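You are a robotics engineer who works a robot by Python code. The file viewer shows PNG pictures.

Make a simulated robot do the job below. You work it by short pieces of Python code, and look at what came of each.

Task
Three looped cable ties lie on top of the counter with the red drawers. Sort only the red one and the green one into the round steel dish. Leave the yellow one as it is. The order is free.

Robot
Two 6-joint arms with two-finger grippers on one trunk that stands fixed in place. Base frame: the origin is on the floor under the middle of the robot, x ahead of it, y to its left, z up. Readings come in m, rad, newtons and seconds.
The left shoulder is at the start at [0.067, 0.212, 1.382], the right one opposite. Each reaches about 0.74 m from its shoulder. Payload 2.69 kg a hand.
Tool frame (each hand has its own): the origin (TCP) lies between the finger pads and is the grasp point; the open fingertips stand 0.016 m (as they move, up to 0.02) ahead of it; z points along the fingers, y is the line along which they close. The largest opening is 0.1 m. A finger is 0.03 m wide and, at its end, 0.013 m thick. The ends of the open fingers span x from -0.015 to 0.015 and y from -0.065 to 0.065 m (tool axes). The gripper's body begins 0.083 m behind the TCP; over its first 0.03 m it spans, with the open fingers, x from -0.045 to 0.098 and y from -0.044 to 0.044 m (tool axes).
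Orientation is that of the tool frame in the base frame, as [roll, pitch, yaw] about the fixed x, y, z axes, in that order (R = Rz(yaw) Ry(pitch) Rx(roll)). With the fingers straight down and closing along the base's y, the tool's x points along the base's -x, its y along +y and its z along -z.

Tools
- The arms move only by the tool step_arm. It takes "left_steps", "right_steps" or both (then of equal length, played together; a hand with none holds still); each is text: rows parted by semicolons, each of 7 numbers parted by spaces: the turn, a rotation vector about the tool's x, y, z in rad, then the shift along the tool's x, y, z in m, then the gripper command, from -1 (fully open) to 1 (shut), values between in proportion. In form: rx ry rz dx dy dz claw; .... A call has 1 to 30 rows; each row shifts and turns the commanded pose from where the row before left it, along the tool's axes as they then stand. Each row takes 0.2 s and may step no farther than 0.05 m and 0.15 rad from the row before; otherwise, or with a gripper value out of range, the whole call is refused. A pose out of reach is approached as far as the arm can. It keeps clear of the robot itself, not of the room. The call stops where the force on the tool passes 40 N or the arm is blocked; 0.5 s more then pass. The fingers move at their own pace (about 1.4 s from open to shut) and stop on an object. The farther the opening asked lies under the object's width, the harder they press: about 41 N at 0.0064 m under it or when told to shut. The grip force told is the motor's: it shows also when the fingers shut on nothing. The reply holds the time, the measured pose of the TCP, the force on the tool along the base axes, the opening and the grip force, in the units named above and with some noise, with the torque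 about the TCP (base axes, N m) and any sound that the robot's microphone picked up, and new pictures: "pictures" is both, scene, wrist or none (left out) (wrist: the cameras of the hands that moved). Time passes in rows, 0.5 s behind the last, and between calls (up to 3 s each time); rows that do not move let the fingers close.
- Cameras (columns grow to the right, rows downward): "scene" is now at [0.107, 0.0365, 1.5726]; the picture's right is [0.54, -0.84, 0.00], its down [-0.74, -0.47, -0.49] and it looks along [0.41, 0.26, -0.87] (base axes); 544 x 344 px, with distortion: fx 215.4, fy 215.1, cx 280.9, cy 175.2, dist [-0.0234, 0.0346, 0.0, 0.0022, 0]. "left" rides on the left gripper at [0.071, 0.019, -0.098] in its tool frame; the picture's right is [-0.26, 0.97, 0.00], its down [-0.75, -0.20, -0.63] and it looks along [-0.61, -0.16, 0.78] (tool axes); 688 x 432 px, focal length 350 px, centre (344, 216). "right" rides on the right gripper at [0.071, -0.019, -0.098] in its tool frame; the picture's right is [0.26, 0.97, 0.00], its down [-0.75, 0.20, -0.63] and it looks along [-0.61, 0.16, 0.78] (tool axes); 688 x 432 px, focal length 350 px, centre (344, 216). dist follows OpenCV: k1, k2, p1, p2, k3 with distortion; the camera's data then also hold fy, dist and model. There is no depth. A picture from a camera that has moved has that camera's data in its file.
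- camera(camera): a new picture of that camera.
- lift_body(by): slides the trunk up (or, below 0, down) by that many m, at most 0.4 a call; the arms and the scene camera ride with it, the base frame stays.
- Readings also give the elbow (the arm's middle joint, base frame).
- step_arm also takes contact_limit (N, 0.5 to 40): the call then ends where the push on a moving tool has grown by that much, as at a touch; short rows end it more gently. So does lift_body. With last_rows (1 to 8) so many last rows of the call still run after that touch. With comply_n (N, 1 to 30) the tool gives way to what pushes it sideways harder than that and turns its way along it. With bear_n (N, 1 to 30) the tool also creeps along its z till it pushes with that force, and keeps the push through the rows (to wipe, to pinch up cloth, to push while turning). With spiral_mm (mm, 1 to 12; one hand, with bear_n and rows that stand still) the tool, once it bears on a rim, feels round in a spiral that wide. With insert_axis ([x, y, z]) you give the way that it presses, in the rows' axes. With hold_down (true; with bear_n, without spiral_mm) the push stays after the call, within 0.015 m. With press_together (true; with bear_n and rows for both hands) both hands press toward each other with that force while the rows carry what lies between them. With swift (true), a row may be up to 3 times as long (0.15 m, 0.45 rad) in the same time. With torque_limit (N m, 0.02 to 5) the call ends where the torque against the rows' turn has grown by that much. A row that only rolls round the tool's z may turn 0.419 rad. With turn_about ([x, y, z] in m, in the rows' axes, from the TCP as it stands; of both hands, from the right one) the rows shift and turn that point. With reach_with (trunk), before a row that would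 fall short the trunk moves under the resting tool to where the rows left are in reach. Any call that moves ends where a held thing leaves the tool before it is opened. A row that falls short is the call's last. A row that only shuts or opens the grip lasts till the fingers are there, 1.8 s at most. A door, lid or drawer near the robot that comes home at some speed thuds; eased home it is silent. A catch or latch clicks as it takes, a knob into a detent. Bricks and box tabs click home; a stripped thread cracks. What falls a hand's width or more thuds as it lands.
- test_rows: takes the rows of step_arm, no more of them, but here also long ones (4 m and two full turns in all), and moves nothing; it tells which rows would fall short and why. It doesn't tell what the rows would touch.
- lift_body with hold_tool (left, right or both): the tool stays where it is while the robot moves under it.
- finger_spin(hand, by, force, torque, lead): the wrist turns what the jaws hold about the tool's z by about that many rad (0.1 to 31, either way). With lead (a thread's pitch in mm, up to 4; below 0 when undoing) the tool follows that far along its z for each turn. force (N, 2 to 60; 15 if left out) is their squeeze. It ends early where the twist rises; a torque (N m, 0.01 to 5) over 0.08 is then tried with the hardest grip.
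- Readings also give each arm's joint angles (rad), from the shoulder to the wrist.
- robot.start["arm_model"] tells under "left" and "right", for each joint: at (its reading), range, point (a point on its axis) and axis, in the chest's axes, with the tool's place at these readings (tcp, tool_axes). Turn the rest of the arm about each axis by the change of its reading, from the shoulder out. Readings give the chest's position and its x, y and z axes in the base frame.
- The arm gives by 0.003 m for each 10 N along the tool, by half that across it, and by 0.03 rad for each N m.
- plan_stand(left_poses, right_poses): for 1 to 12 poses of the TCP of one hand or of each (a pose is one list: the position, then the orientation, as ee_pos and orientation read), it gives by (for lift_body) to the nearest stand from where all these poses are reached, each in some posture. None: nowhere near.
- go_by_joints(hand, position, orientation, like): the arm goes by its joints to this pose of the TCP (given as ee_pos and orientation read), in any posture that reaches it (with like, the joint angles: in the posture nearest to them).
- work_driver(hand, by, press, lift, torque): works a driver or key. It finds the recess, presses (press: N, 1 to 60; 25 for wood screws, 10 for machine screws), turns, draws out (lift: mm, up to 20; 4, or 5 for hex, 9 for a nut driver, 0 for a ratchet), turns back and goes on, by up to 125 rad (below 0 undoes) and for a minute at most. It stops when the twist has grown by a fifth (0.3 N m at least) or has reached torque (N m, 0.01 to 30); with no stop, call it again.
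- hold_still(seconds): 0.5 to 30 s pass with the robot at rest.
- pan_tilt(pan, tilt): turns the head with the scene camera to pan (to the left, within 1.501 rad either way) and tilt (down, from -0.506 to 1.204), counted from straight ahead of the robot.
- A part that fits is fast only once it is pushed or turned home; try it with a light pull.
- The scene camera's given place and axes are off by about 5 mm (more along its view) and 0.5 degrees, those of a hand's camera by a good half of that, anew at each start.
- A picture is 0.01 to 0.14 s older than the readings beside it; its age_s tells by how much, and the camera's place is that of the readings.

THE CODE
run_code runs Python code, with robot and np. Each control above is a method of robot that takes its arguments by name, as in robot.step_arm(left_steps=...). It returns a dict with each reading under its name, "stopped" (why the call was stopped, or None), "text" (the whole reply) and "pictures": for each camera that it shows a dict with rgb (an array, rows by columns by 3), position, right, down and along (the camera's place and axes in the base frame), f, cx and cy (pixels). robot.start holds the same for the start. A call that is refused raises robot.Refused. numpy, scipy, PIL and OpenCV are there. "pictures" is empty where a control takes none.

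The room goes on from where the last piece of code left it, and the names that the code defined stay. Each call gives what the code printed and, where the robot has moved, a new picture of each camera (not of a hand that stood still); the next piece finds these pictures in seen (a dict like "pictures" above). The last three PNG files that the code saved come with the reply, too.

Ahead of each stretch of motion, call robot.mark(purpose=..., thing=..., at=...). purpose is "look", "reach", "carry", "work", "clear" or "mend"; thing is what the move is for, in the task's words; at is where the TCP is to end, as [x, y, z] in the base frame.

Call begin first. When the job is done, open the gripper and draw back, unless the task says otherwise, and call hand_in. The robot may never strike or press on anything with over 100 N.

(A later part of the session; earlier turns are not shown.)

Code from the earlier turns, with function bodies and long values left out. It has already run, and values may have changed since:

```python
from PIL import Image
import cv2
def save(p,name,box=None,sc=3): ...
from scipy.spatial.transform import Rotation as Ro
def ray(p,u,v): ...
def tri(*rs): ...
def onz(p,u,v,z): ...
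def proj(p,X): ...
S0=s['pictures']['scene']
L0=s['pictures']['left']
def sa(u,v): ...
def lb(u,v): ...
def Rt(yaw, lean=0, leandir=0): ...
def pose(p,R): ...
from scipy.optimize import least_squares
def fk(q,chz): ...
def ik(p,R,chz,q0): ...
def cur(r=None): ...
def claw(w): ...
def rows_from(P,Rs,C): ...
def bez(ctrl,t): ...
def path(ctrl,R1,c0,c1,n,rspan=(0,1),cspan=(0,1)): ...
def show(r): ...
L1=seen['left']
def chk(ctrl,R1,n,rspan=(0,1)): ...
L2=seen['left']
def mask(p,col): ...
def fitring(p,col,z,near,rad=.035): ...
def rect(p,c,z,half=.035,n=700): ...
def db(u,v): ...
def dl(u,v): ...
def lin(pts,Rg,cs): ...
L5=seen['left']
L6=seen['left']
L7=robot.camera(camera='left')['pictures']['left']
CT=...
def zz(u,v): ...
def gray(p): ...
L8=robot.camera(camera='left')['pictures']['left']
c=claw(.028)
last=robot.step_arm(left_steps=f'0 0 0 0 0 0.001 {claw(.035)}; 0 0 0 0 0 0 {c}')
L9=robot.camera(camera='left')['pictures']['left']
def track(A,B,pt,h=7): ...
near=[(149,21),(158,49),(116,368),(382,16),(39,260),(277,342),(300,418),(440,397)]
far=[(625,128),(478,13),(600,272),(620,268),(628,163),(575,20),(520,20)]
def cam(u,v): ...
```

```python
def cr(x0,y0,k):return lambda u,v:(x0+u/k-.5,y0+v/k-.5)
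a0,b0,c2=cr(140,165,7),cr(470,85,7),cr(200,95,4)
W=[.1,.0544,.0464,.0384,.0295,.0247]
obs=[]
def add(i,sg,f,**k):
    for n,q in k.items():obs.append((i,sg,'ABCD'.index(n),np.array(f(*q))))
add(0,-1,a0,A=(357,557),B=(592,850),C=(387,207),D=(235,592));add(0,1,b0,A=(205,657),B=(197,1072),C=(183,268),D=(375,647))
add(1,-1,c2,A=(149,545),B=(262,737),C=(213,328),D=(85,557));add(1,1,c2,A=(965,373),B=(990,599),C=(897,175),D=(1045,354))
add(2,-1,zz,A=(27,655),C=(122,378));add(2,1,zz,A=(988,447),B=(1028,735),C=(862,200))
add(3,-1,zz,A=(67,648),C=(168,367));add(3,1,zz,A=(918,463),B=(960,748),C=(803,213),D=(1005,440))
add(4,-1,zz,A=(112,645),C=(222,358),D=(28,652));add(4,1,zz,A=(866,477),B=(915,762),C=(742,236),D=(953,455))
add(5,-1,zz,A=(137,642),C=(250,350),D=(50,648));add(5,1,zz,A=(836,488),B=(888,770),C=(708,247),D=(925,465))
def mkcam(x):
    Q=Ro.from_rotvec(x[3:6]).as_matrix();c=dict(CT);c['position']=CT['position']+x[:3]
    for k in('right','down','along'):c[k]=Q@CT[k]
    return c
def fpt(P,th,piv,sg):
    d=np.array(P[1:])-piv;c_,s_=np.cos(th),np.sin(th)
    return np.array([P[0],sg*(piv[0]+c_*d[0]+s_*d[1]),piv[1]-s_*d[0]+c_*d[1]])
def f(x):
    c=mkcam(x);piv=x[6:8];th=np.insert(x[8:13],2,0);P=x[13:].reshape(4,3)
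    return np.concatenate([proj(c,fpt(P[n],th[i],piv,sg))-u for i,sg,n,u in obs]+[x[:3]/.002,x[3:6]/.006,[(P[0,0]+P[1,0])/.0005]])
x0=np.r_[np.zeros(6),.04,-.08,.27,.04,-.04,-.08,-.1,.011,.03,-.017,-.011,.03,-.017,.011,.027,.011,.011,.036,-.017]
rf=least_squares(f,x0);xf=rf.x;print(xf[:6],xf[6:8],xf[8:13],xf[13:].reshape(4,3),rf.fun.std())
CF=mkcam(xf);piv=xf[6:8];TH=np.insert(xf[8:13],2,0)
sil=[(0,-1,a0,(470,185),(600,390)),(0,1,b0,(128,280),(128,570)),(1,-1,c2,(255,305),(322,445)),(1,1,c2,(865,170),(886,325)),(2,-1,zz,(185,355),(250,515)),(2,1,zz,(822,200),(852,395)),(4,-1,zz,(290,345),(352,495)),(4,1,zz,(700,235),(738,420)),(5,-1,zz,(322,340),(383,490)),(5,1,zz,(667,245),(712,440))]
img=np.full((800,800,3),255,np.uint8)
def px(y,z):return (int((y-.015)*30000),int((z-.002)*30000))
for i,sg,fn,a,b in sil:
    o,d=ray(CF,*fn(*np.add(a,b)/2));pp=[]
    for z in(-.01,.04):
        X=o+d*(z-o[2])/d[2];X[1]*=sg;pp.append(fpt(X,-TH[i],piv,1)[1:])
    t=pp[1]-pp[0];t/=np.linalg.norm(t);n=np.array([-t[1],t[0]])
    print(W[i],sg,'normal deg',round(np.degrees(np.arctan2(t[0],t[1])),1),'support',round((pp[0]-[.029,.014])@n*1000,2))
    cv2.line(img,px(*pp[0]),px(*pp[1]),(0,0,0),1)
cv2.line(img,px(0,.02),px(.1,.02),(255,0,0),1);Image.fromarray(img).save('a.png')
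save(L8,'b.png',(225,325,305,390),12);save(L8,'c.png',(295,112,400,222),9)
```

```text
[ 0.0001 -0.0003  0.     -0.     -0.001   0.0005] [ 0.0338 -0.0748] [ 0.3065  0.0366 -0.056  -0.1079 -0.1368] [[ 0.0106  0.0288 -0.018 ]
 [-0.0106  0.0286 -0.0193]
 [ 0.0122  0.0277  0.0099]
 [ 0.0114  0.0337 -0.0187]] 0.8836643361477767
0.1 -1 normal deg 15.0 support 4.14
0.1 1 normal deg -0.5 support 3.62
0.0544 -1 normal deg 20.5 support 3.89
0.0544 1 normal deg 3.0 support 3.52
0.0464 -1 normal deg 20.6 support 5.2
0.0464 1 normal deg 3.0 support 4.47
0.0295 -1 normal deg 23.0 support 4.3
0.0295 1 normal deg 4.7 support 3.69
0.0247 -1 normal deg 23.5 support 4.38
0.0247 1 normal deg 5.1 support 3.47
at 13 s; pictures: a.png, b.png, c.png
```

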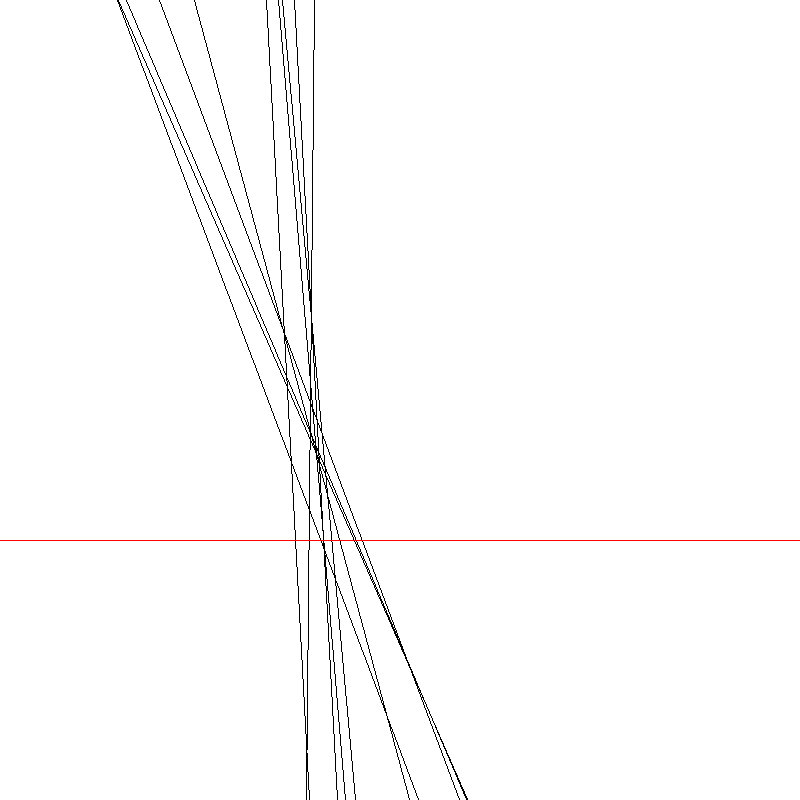

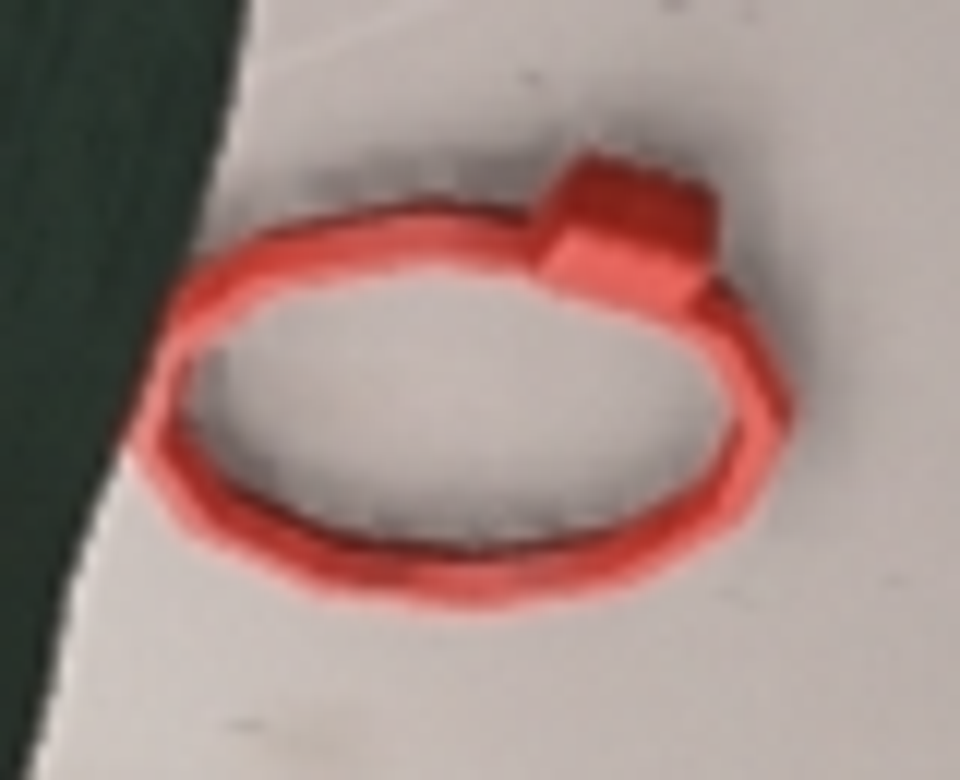

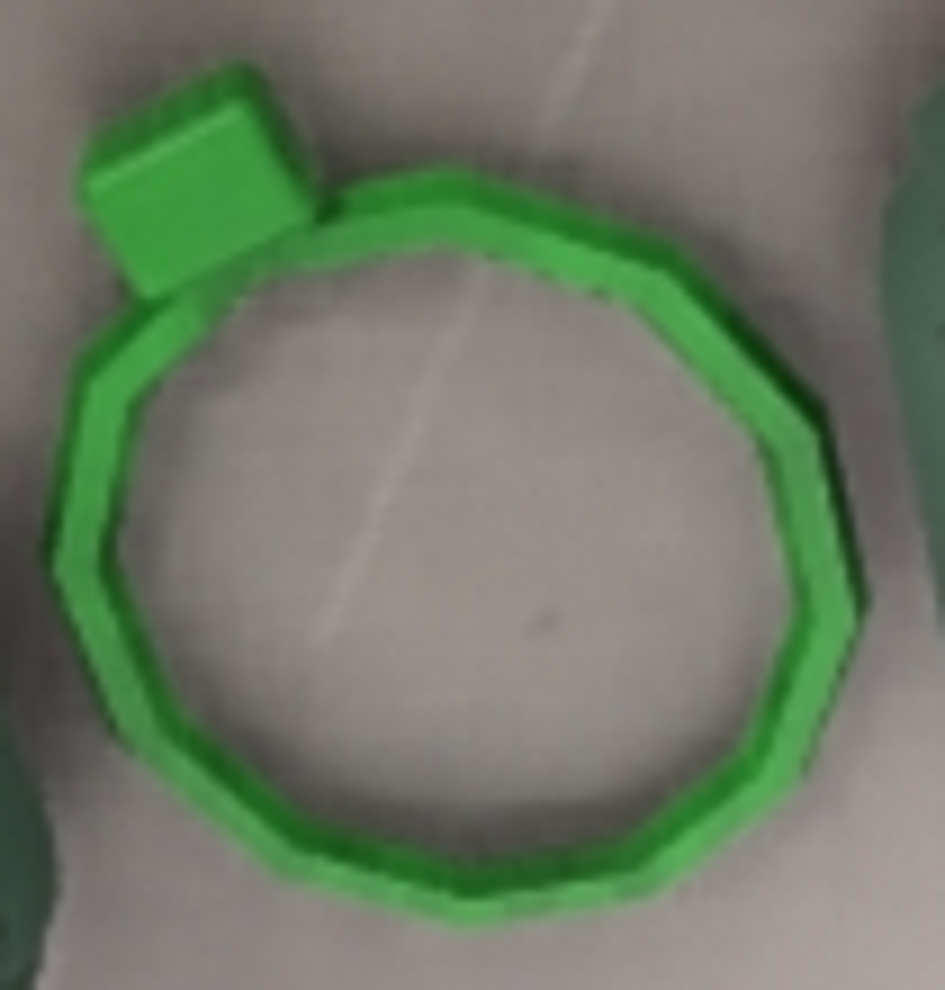

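```python
robot.mark(purpose='carry',thing='green cable tie',at=[0.3235,0.389,0.973])
c=claw(.028)
last=robot.step_arm(left_steps='; '.join(f'0 0 0 0 0 {-d} {c}' for d in (.002,.003,.004,.004)));show(last);print(last['text'][-300:])
L10=robot.camera(camera='left')['pictures']['left'];save(L10,'b.png',(240,100,450,260),5)
```

```text
stopped stopped in row 4 (left hand): the held thing left the tool; the commanded pose is now the measured one {'t': 13.5, 'left_ee_pos': [0.3235, 0.3891, 0.9713], 'left_orientation': [-3.139, -0.002, -2.006], 'left_wrist_force': [0.1, 0.6, 0.4], 'left_ft_torque': [0.01, 0.01, -0.04], 'left_grip_width': 0.0275, 'left_grasp_force': 0.0, 'left_joint angles': [0.014, 1.131, 0.0, 1.812, -1.993, 1.684, -1.782], 'left_elbow': [0.0998, 0.4729, 1.1614], "left joints allow a turn about the tool's z of": [1.222, -4.712], 'chest position': [-0.0003, -0.0011, 1.2826]}
, -4.712]
trunk travel left (down, up): [-0.84, 0.1]
chest position: [-0.0003, -0.0011, 1.2826]
chest axes: [[1.0, -0.0003, 0.0], [0.0003, 1.0, 0.0], [0.0, 0.0, 1.0]]
head pan, tilt: [0.569, 1.061]
stopped in row 4 (left hand): the held thing left the tool; the commanded pose is now the measured one
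at 14 s; pictures: scene, left, b.png
```

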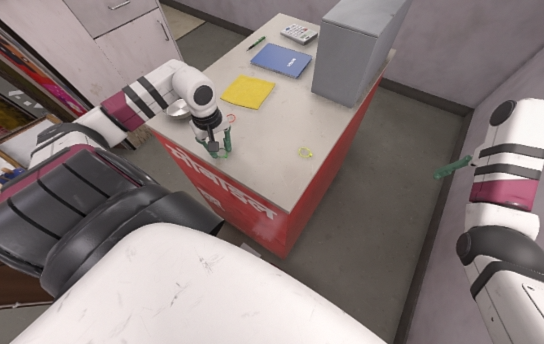

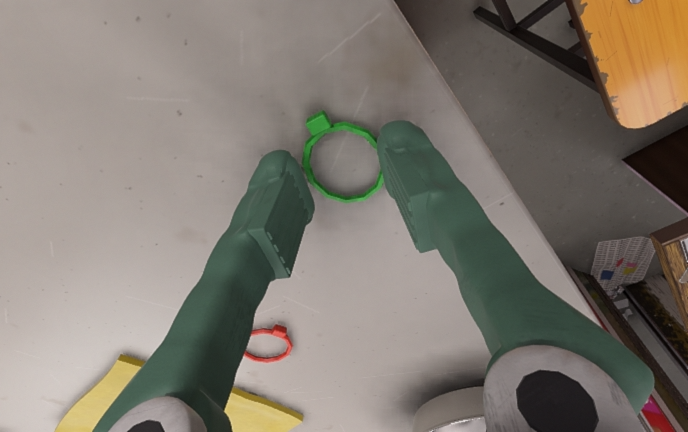

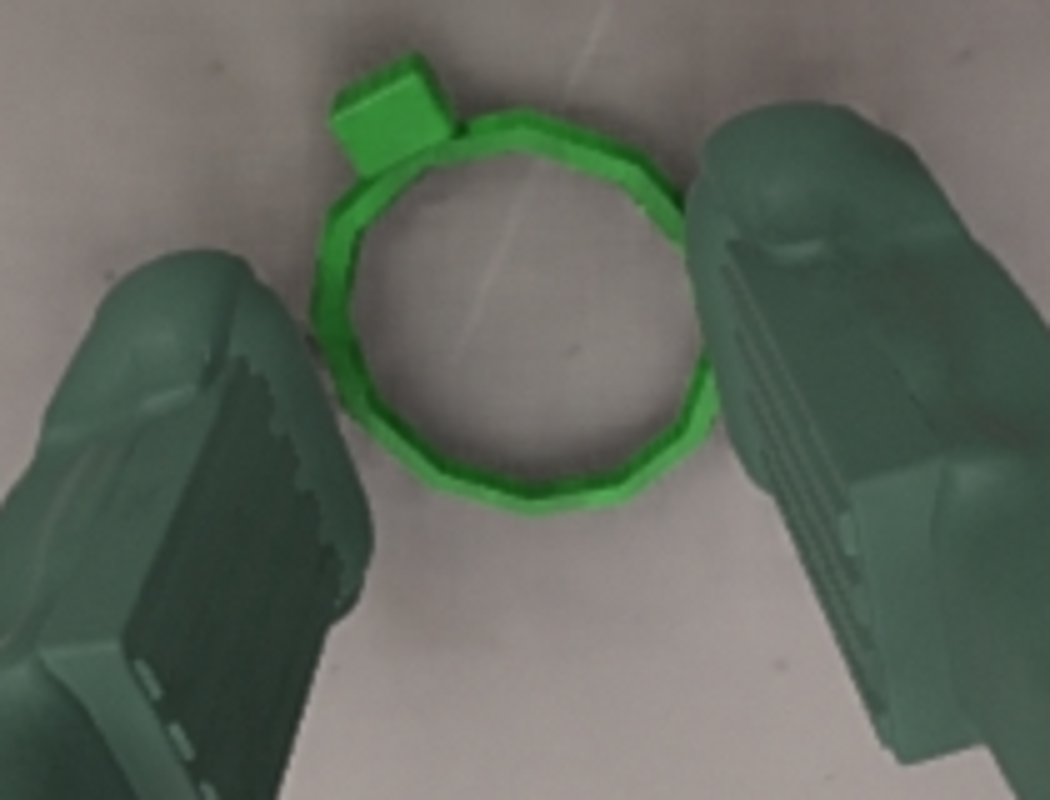

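```python
def headinfo(c,pts,z):
    X=np.array([onz(c,*q,z) for q in pts]);print(X[:,:2]*1000,'ctr',X.mean(0)*1000,'sides',[round(1000*np.linalg.norm(X[i]-X[i-1]),1) for i in range(4)])
    t=(X[1]-X[0])+(X[2]-X[3]);r_=(X[0]-X[3])+(X[1]-X[2]);print('tang',np.degrees(np.arctan2(t[1],t[0])),'rad',np.degrees(np.arctan2(r_[1],r_[0])));return X.mean(0)
c9=cr(295,112,9)
h8=headinfo(CF,[c9(*q) for q in [(80,185),(245,95),(318,218),(148,303)]],.0196-.0047)
print('ring8',fitring(dict(CF,rgb=L8['rgb']),'g',.0196-.0015,np.zeros(2)))
print('ring10',fitring(dict(CF,rgb=L10['rgb']),'g',.0295-.0015,np.zeros(2)))
for nm,fn,qs,z in [('lip0',b0,[(183,172),(145,215),(128,270),(128,585),(140,620),(160,650),(330,78)],.012),('lip2',c2,[(880,115),(865,160),(886,330),(912,372),(960,58)],.0155),('lipL',c2,[(225,272),(255,305),(325,450),(328,490),(305,538)],.0165)]:
    print(nm,[ (1000*onz(CF,*fn(*q),z)[:2]).round(1).tolist() for q in qs])
save(L10,'b.png',(295,102,400,212),9)
save(S0,'a.png',(200,150,245,195),20)
```

```text
[[22.0326 -8.6344]
 [23.9058 -1.3891]
 [18.3252 -0.1453]
 [16.5504 -7.6871]] ctr [20.2035 -4.464  14.9   ] sides [np.float64(5.6), np.float64(7.5), np.float64(5.7), np.float64(7.7)]
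tang 76.1420598546943 rad -11.20317433638316
ring8 (array([-0.0007,  0.0001,  0.0168]), 1768, np.float64(-14.555707634275109), array([0.015 , 0.017 , 0.0179, 0.0237]))
ring10 (array([-0.002 , -0.0006,  0.0174]), 1083, np.float64(-13.0579079894951), array([0.0157, 0.0176, 0.0186, 0.0239]))
lip0 [[14.8, 55.0], [13.1, 53.3], [10.5, 52.5], [-7.5, 52.4], [-9.9, 53.0], [-12.1, 54.0], [17.6, 61.4]]
lip2 [[14.5, 30.9], [10.7, 29.1], [-7.5, 28.7], [-13.1, 30.5], [17.9, 38.0]]
lipL [[14.3, -30.3], [10.2, -29.0], [-7.9, -29.0], [-13.0, -30.6], [-18.6, -35.5]]
at 14 s; pictures: b.png, a.png
```

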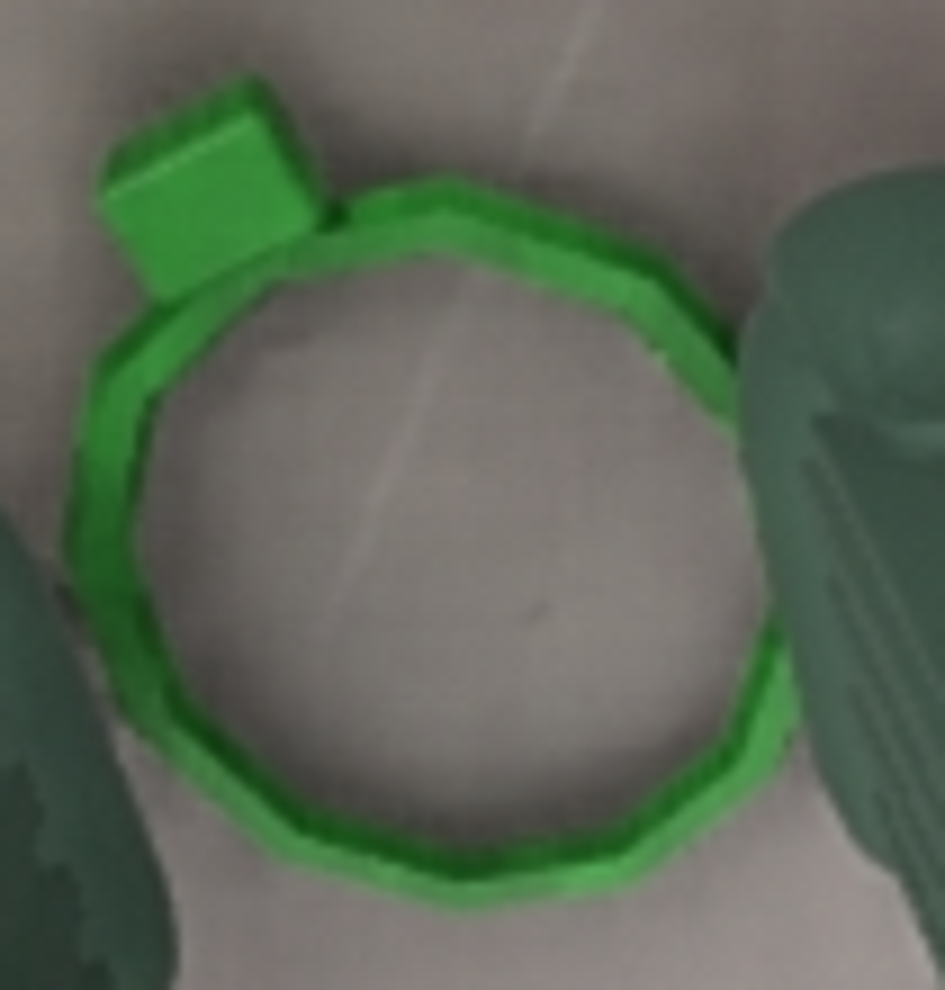

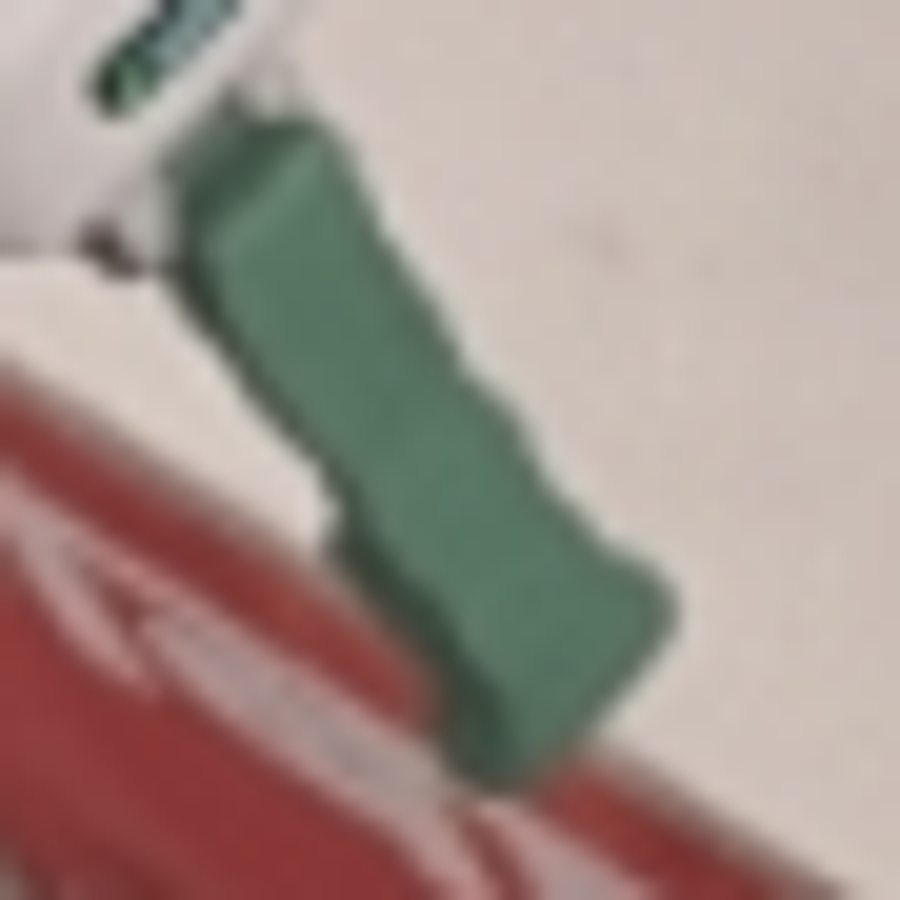

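```python
p8,R8=fk([0.009,1.105,0.0,1.794,-2.023,1.679,-1.803],1.2828);pn,Rn=fk(last['left_joint angles'],1.2828)
tgt=p8+R8@np.array([.02985,-.00665,0]);d=tgt-pn;print(pn,d)
p,R=cur();goal=p+d;goal[2]=.9625
robot.mark(purpose='mend',thing='green cable tie',at=[float(goal[0]),float(goal[1]),0.9585])
rows=path([[goal[0],goal[1],.971],goal],Rt(77.8),claw(.028),claw(.017),5,cspan=(0,.3))
last=robot.step_arm(left_steps=rows);show(last);print(fk(last['left_joint angles'],1.2828)[0])
L11=robot.camera(camera='left')['pictures']['left'];save(L11,'b.png',(270,120,430,290),6)
```

```text
[0.3226 0.3884 0.9717] [-0.0061 -0.0285 -0.0092]
stopped None {'t': 14.8, 'left_ee_pos': [0.3175, 0.3606, 0.9619], 'left_orientation': [-3.14, 0.001, -1.781], 'left_wrist_force': [-1.1, -0.6, 1.3], 'left_ft_torque': [-0.01, -0.02, 0.03], 'left_grip_width': 0.0164, 'left_grasp_force': 0.1, 'left_joint angles': [0.021, 1.037, 0.0, 1.906, -2.077, 1.756, -1.484], 'left_elbow': [0.1023, 0.4604, 1.1391], "left joints allow a turn about the tool's z of": [1.396, -4.363], 'chest position': [-0.0002, -0.0009, 1.2826]}
[0.3165 0.3599 0.9628]
at 15 s; pictures: scene, left, b.png
```

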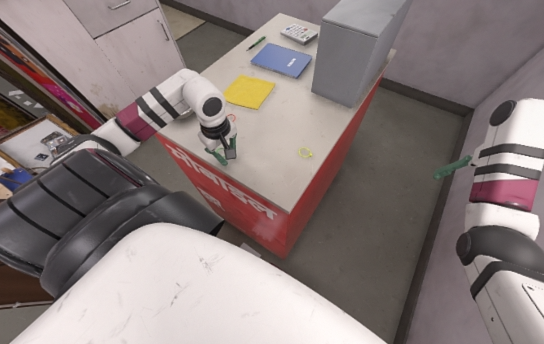

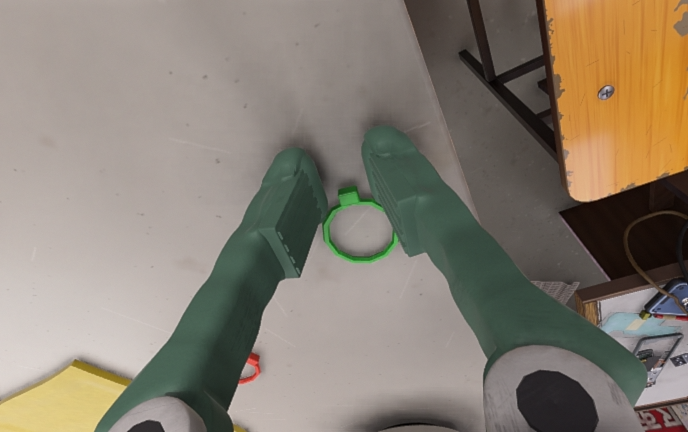

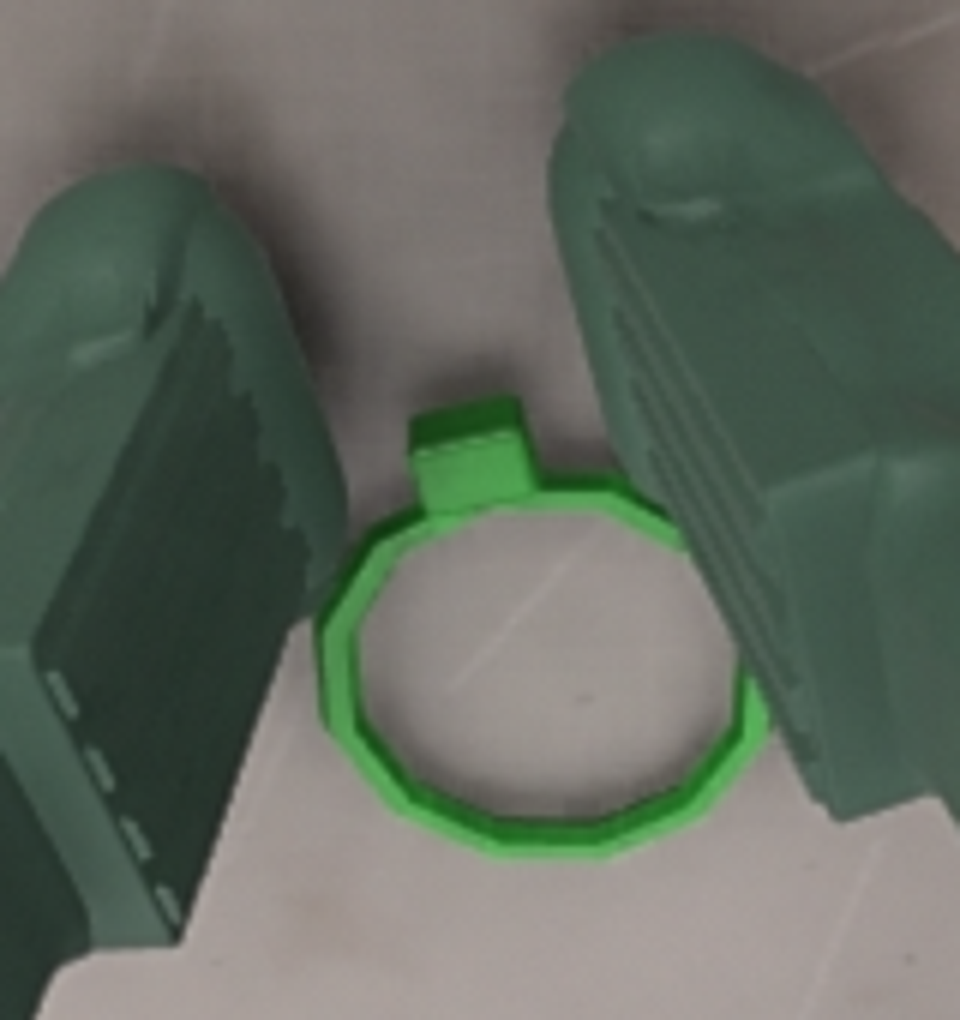

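```python
c6=cr(270,120,6)
h=headinfo(CF,[c6(*q) for q in [(410,452),(522,424),(541,492),(430,518)]],.020-.0047)
print(onz(CF,*c6(463,406),.020))
print('ring',fitring(dict(CF,rgb=L11['rgb']),'g',.020-.0015,np.array([-.03,0])))
for q in [(272,268),(338,455),(347,510),(335,570),(555,225),(605,425),(625,470)]:print(q,onz(CF,*c6(*q),.014)*1000)
```

```text
[[ -7.2167  -4.3413]
 [ -6.9443   3.36  ]
 [-12.6915   3.2841]
 [-12.883   -4.5062]] ctr [-9.9339 -0.5508 15.3   ] sides [np.float64(5.7), np.float64(7.7), np.float64(5.7), np.float64(7.8)]
tang 88.28464986886976 rad 1.2086449944619215
[-0.0077 -0.0008  0.02  ]
ring (array([-0.0318,  0.    ,  0.0171]), 869, np.float64(-2.685666825496643), array([0.0154, 0.0172, 0.0181, 0.0222]))
(272, 268) [ 9.2491 -8.5326 14.    ]
(338, 455) [-5.3275 -8.7017 14.    ]
(347, 510) [-9.8267 -9.429  14.    ]
(335, 570) [-14.5657 -11.7006  14.    ]
(555, 225) [ 7.674   8.9087 14.    ]
(605, 425) [-7.5219  8.7191 14.    ]
(625, 470) [-11.4031   9.2303  14.    ]
at 15 s; pictures: none, as the robot has not moved
```

```python
c=claw(.017)
last=robot.step_arm(left_steps=f'0 0 0 -0.0007 -0.0005 0.0016 {c}; 0 0 0 0 0 0.0016 {c}');show(last);print(fk(last['left_joint angles'],1.2828)[0])
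L12=robot.camera(camera='left')['pictures']['left'];save(L12,'b.png',(270,120,430,290),6)
```

```text
stopped None {'t': 15.5, 'left_ee_pos': [0.3161, 0.3608, 0.9596], 'left_orientation': [-3.14, 0.001, -1.781], 'left_wrist_force': [1.0, 2.1, 6.4], 'left_ft_torque': [0.01, 0.04, 0.02], 'left_grip_width': 0.0164, 'left_grasp_force': 0.4, 'left_joint angles': [0.021, 1.033, 0.0, 1.895, -2.082, 1.752, -1.494], 'left_elbow': [0.1035, 0.4579, 1.1378], "left joints allow a turn about the tool's z of": [1.396, -4.363], 'chest position': [-0.0029, 0.0003, 1.2819]}
[0.3176 0.3613 0.9607]
at 16 s; pictures: scene, b.png
```

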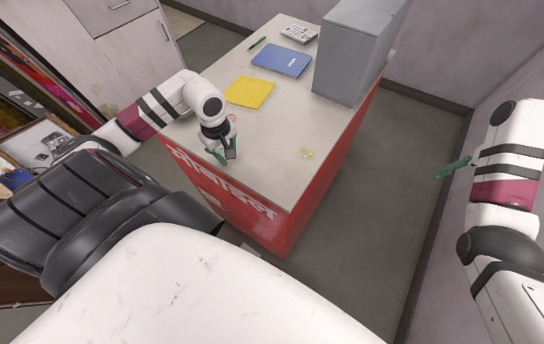

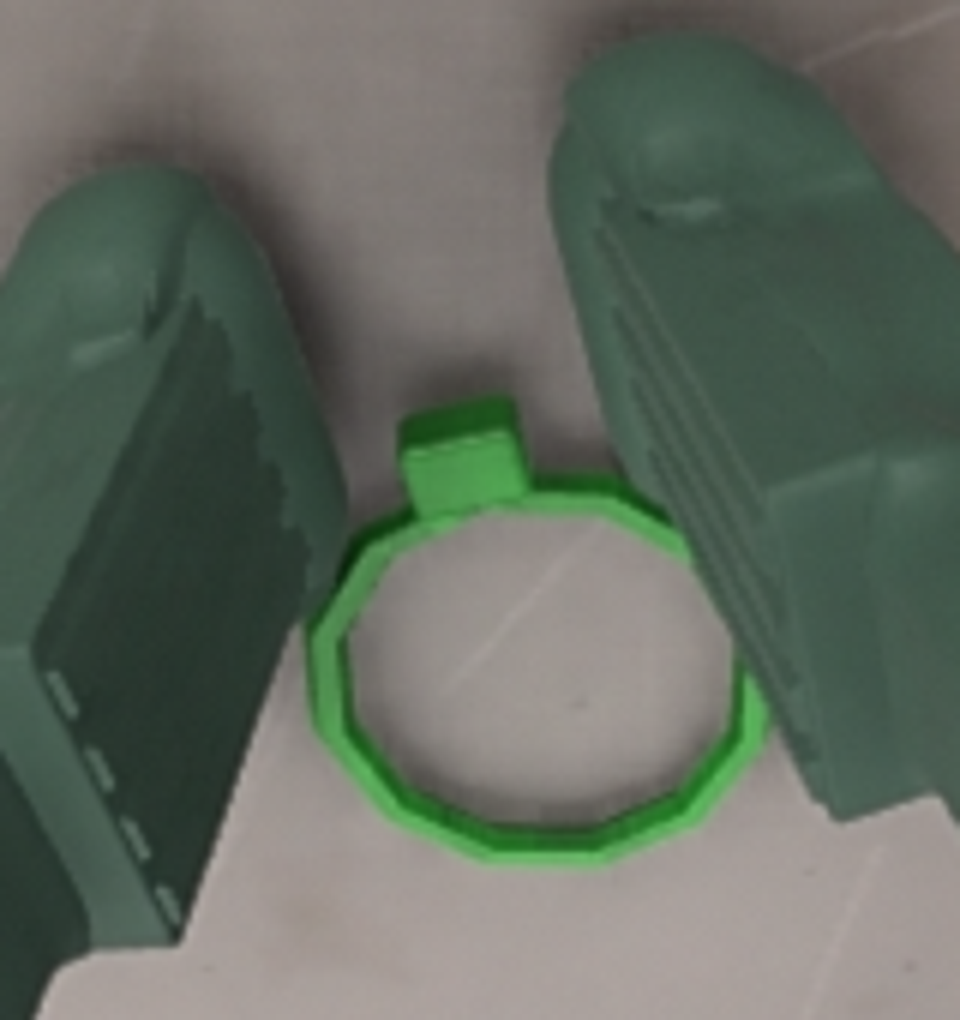

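```python
c=claw(.004)
last=robot.step_arm(left_steps=f'0 0 0 0 0 0 {c}');show(last);print(fk(last['left_joint angles'],1.2828)[0])
L13=robot.camera(camera='left')['pictures']['left'];save(L13,'b.png',(270,120,430,290),6)
```

```text
stopped None {'t': 16.7, 'left_ee_pos': [0.3168, 0.3609, 0.9588], 'left_orientation': [-3.141, 0.001, -1.781], 'left_wrist_force': [1.2, 0.6, 2.4], 'left_mean force': [-0.57, 1.02, 4.39], 'left_ft_torque': [0.01, 0.03, -0.01], 'left_grip_width': 0.0073, 'left_grasp_force': 10.7, 'left_joint angles': [0.021, 1.03, 0.0, 1.895, -2.086, 1.754, -1.494], 'left_elbow': [0.1033, 0.4602, 1.1349], "left joints allow a turn about the tool's z of": [1.396, -4.363], 'chest position': [-0.0027, 0.0004, 1.2818]}
[0.3175 0.3612 0.9601]
at 17 s; pictures: scene, left, b.png
```

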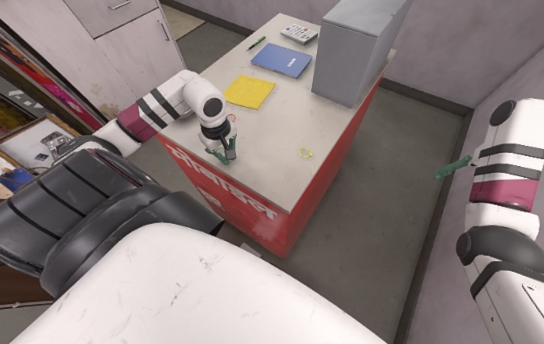

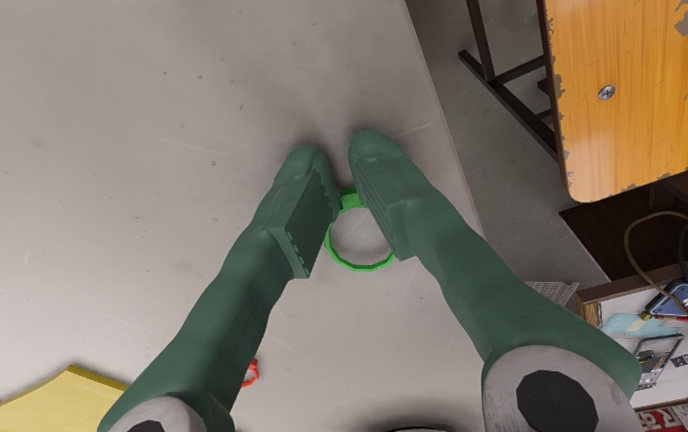

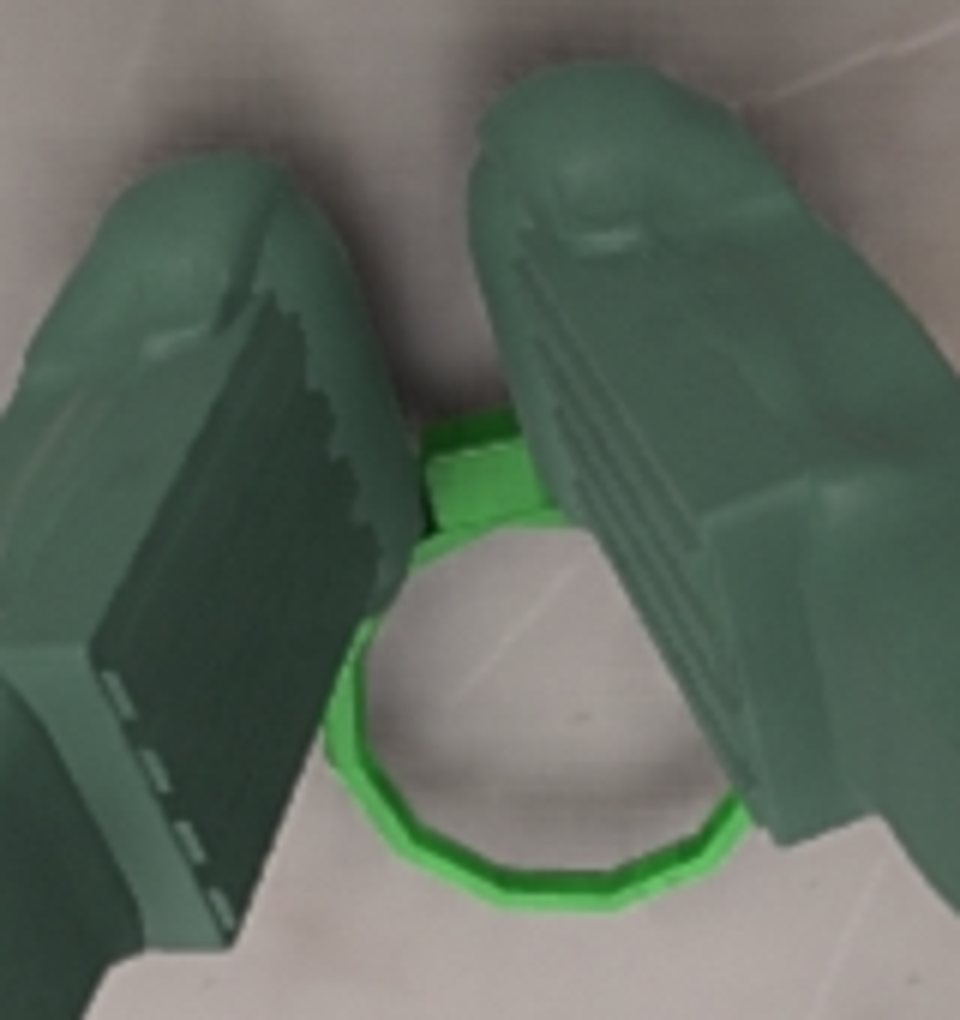

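```python
robot.mark(purpose='carry',thing='green cable tie',at=[0.378,0.612,0.965])
p,R=cur()
last=robot.step_arm(left_steps=path([p+[0,0,.02],p+[0.002,0.008,.03]],R,c,c,4));show(last)
L14=robot.camera(camera='left')['pictures']['left'];save(L14,'b.png',(270,120,430,290),6)
```

```text
stopped stopped in row 3 (left hand): the held thing left the tool; the commanded pose is now the measured one {'t': 17.7, 'left_ee_pos': [0.32, 0.3643, 0.983], 'left_orientation': [-3.14, 0.001, -1.781], 'left_wrist_force': [0.0, 1.1, 0.2], 'left_ft_torque': [-0.01, 0.0, -0.01], 'left_grip_width': 0.0034, 'left_grasp_force': 0.1, 'left_joint angles': [0.044, 1.11, 0.0, 1.911, -1.998, 1.758, -1.459], 'left_elbow': [0.1062, 0.471, 1.1566], "left joints allow a turn about the tool's z of": [1.396, -4.363], 'chest position': [-0.0002, 0.0002, 1.2817]}
at 18 s; pictures: scene, left, b.png
```

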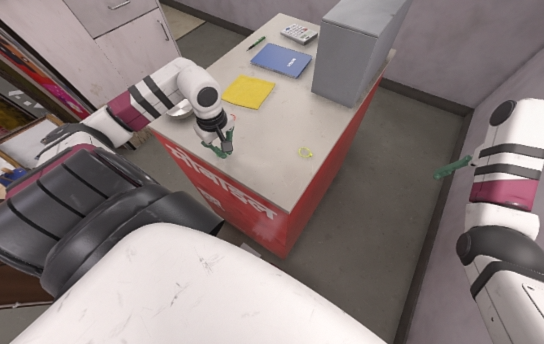

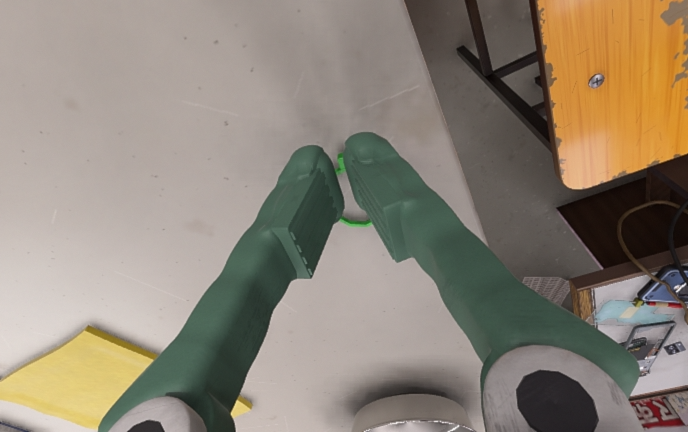

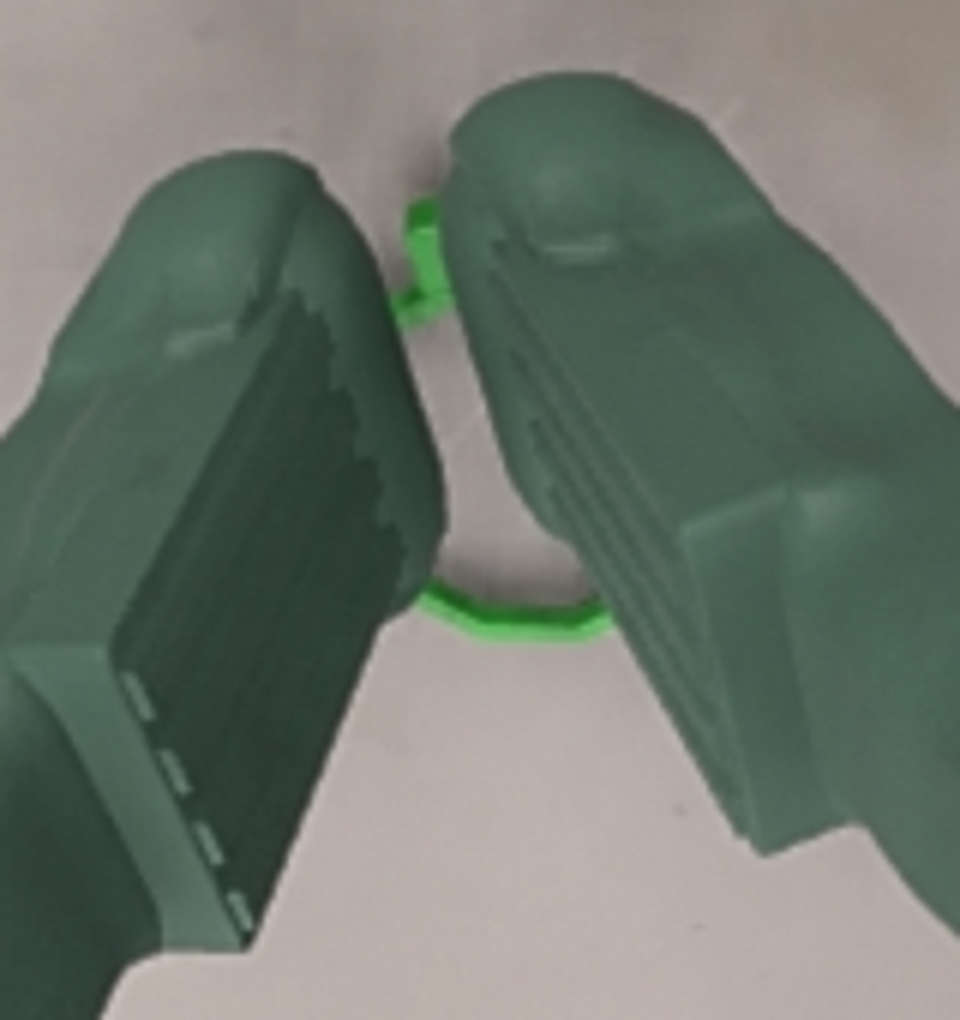

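```python
def fkr(r):
    p,R=fk(r['left_joint angles'],0);A=np.array(r['chest axes']).T
    return np.array(r['chest position'])+A@p,A@R
print(fkr(last)[0],last['chest axes'])
for nm,L,q,q2 in [('11',L11,(410,452),(553,845)),('12',L12,(400,452),(545,850)),('13',L13,(427,457),(560,895)),('14',L14,(405,235),(525,625))]:
    print(nm,onz(L,*c6(*q),.946),onz(L,*c6(*q2),.9435),L['position'])
print('edge',[onz(L14,*q,.942) for q in [(406,0),(440,106),(475,215)]],[onz(L8,*q,.942) for q in [(397,0),(470,117),(565,270)]])
save(L14,'a.png',(360,0,560,240),4)
save(L1,'c.png',(100,100,420,260),4)
```

```text
[0.3184 0.3657 0.9831] [[1.0, -0.0002, -0.0001], [0.0002, 1.0, -0.0002], [0.0001, 0.0002, 1.0]]
11 [0.3222 0.3671 0.946 ] [0.3309 0.4082 0.9435] [0.2824 0.2948 1.0606]
12 [0.3225 0.3659 0.946 ] [0.3311 0.4064 0.9435] [0.2832 0.296  1.0577]
13 [0.3205 0.3667 0.946 ] [0.3317 0.4113 0.9435] [0.2829 0.2955 1.0576]
14 [0.3232 0.3676 0.946 ] [0.3325 0.4073 0.9435] [0.285  0.2999 1.0815]
edge [array([0.2745, 0.3258, 0.942 ]), array([0.2754, 0.3671, 0.942 ]), array([0.2768, 0.4307, 0.942 ])] [array([0.2744, 0.3527, 0.942 ]), array([0.2747, 0.3985, 0.942 ]), array([0.2757, 0.5007, 0.942 ])]
at 18 s; pictures: a.png, c.png
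```

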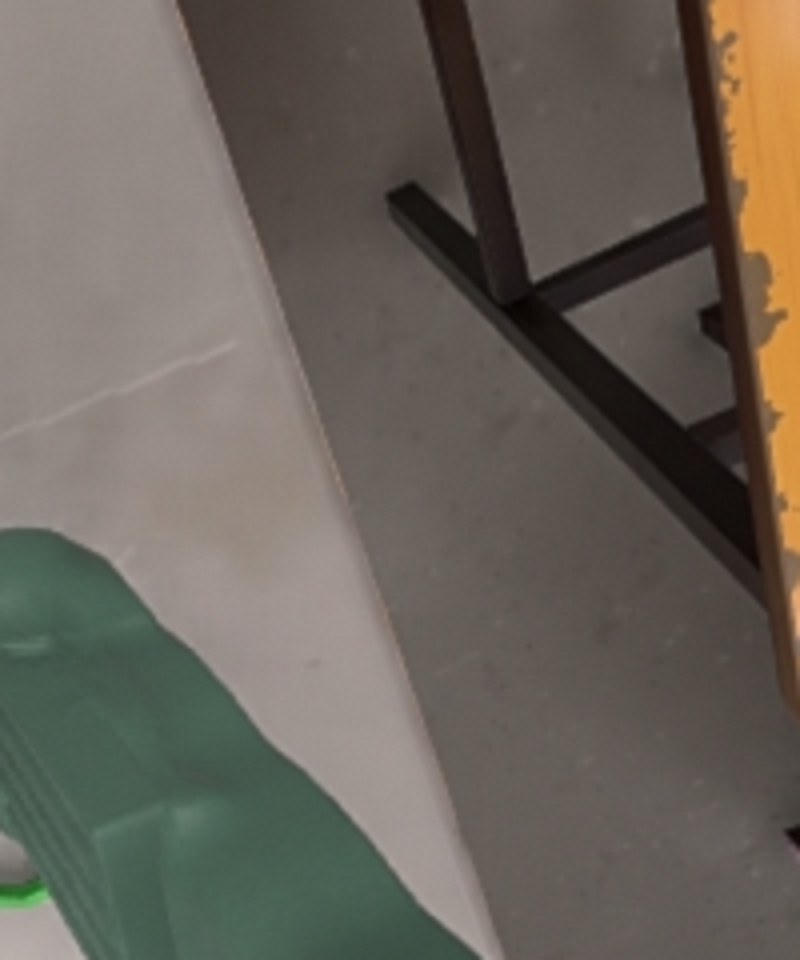

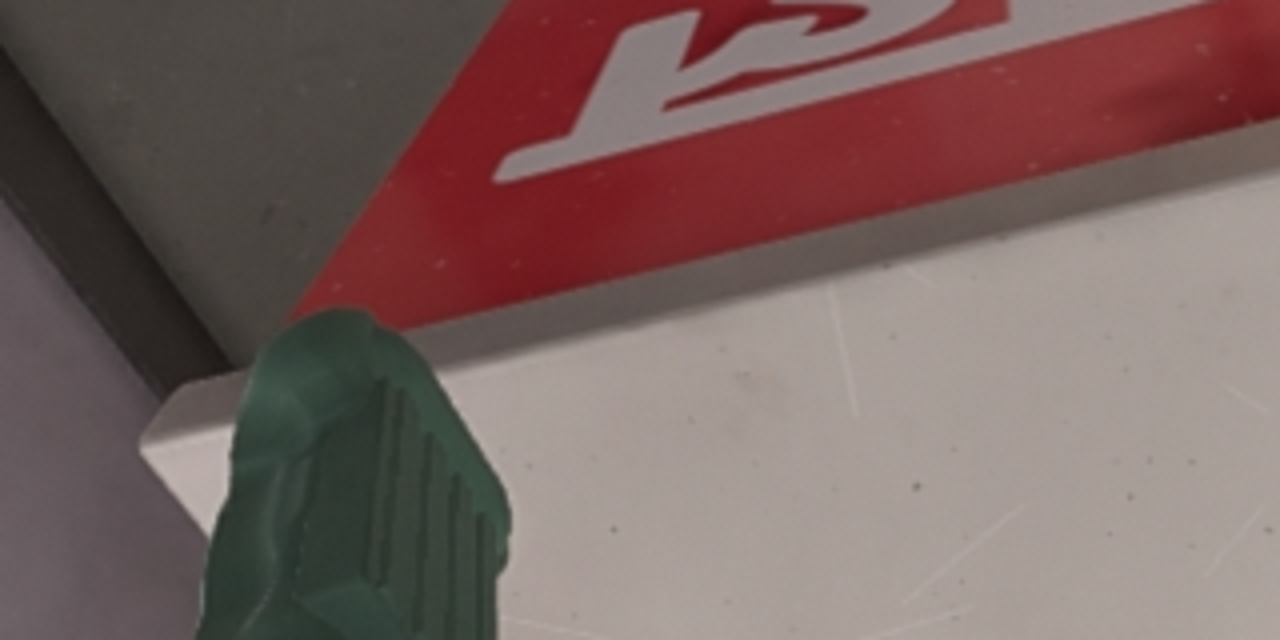

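```python
robot.mark(purpose='mend',thing='green cable tie',at=[0.317,0.3615,0.958])
goal=np.array([.3172,.3612,.9615])
last=robot.step_arm(left_steps=path([[goal[0],goal[1],.972],goal],Rt(77.8),claw(.015),claw(.015),4));show(last);print(fkr(last)[0],fk(last['left_joint angles'],1.2828)[0])
L15=robot.camera(camera='left')['pictures']['left'];save(L15,'b.png',(270,120,430,290),6)
```

```text
stopped None {'t': 18.9, 'left_ee_pos': [0.3168, 0.3624, 0.9617], 'left_orientation': [-3.141, 0.001, -1.781], 'left_wrist_force': [0.1, 0.4, -0.1], 'left_ft_torque': [-0.02, -0.03, 0.0], 'left_grip_width': 0.0146, 'left_grasp_force': 0.0, 'left_joint angles': [0.016, 1.045, 0.0, 1.901, -2.07, 1.747, -1.489], 'left_elbow': [0.1002, 0.4601, 1.1403], "left joints allow a turn about the tool's z of": [1.396, -4.363], 'chest position': [-0.0002, 0.0002, 1.2817]}
[0.3157 0.3621 0.9615] [0.3159 0.3619 0.9627]
at 19 s; pictures: scene, left, b.png
```

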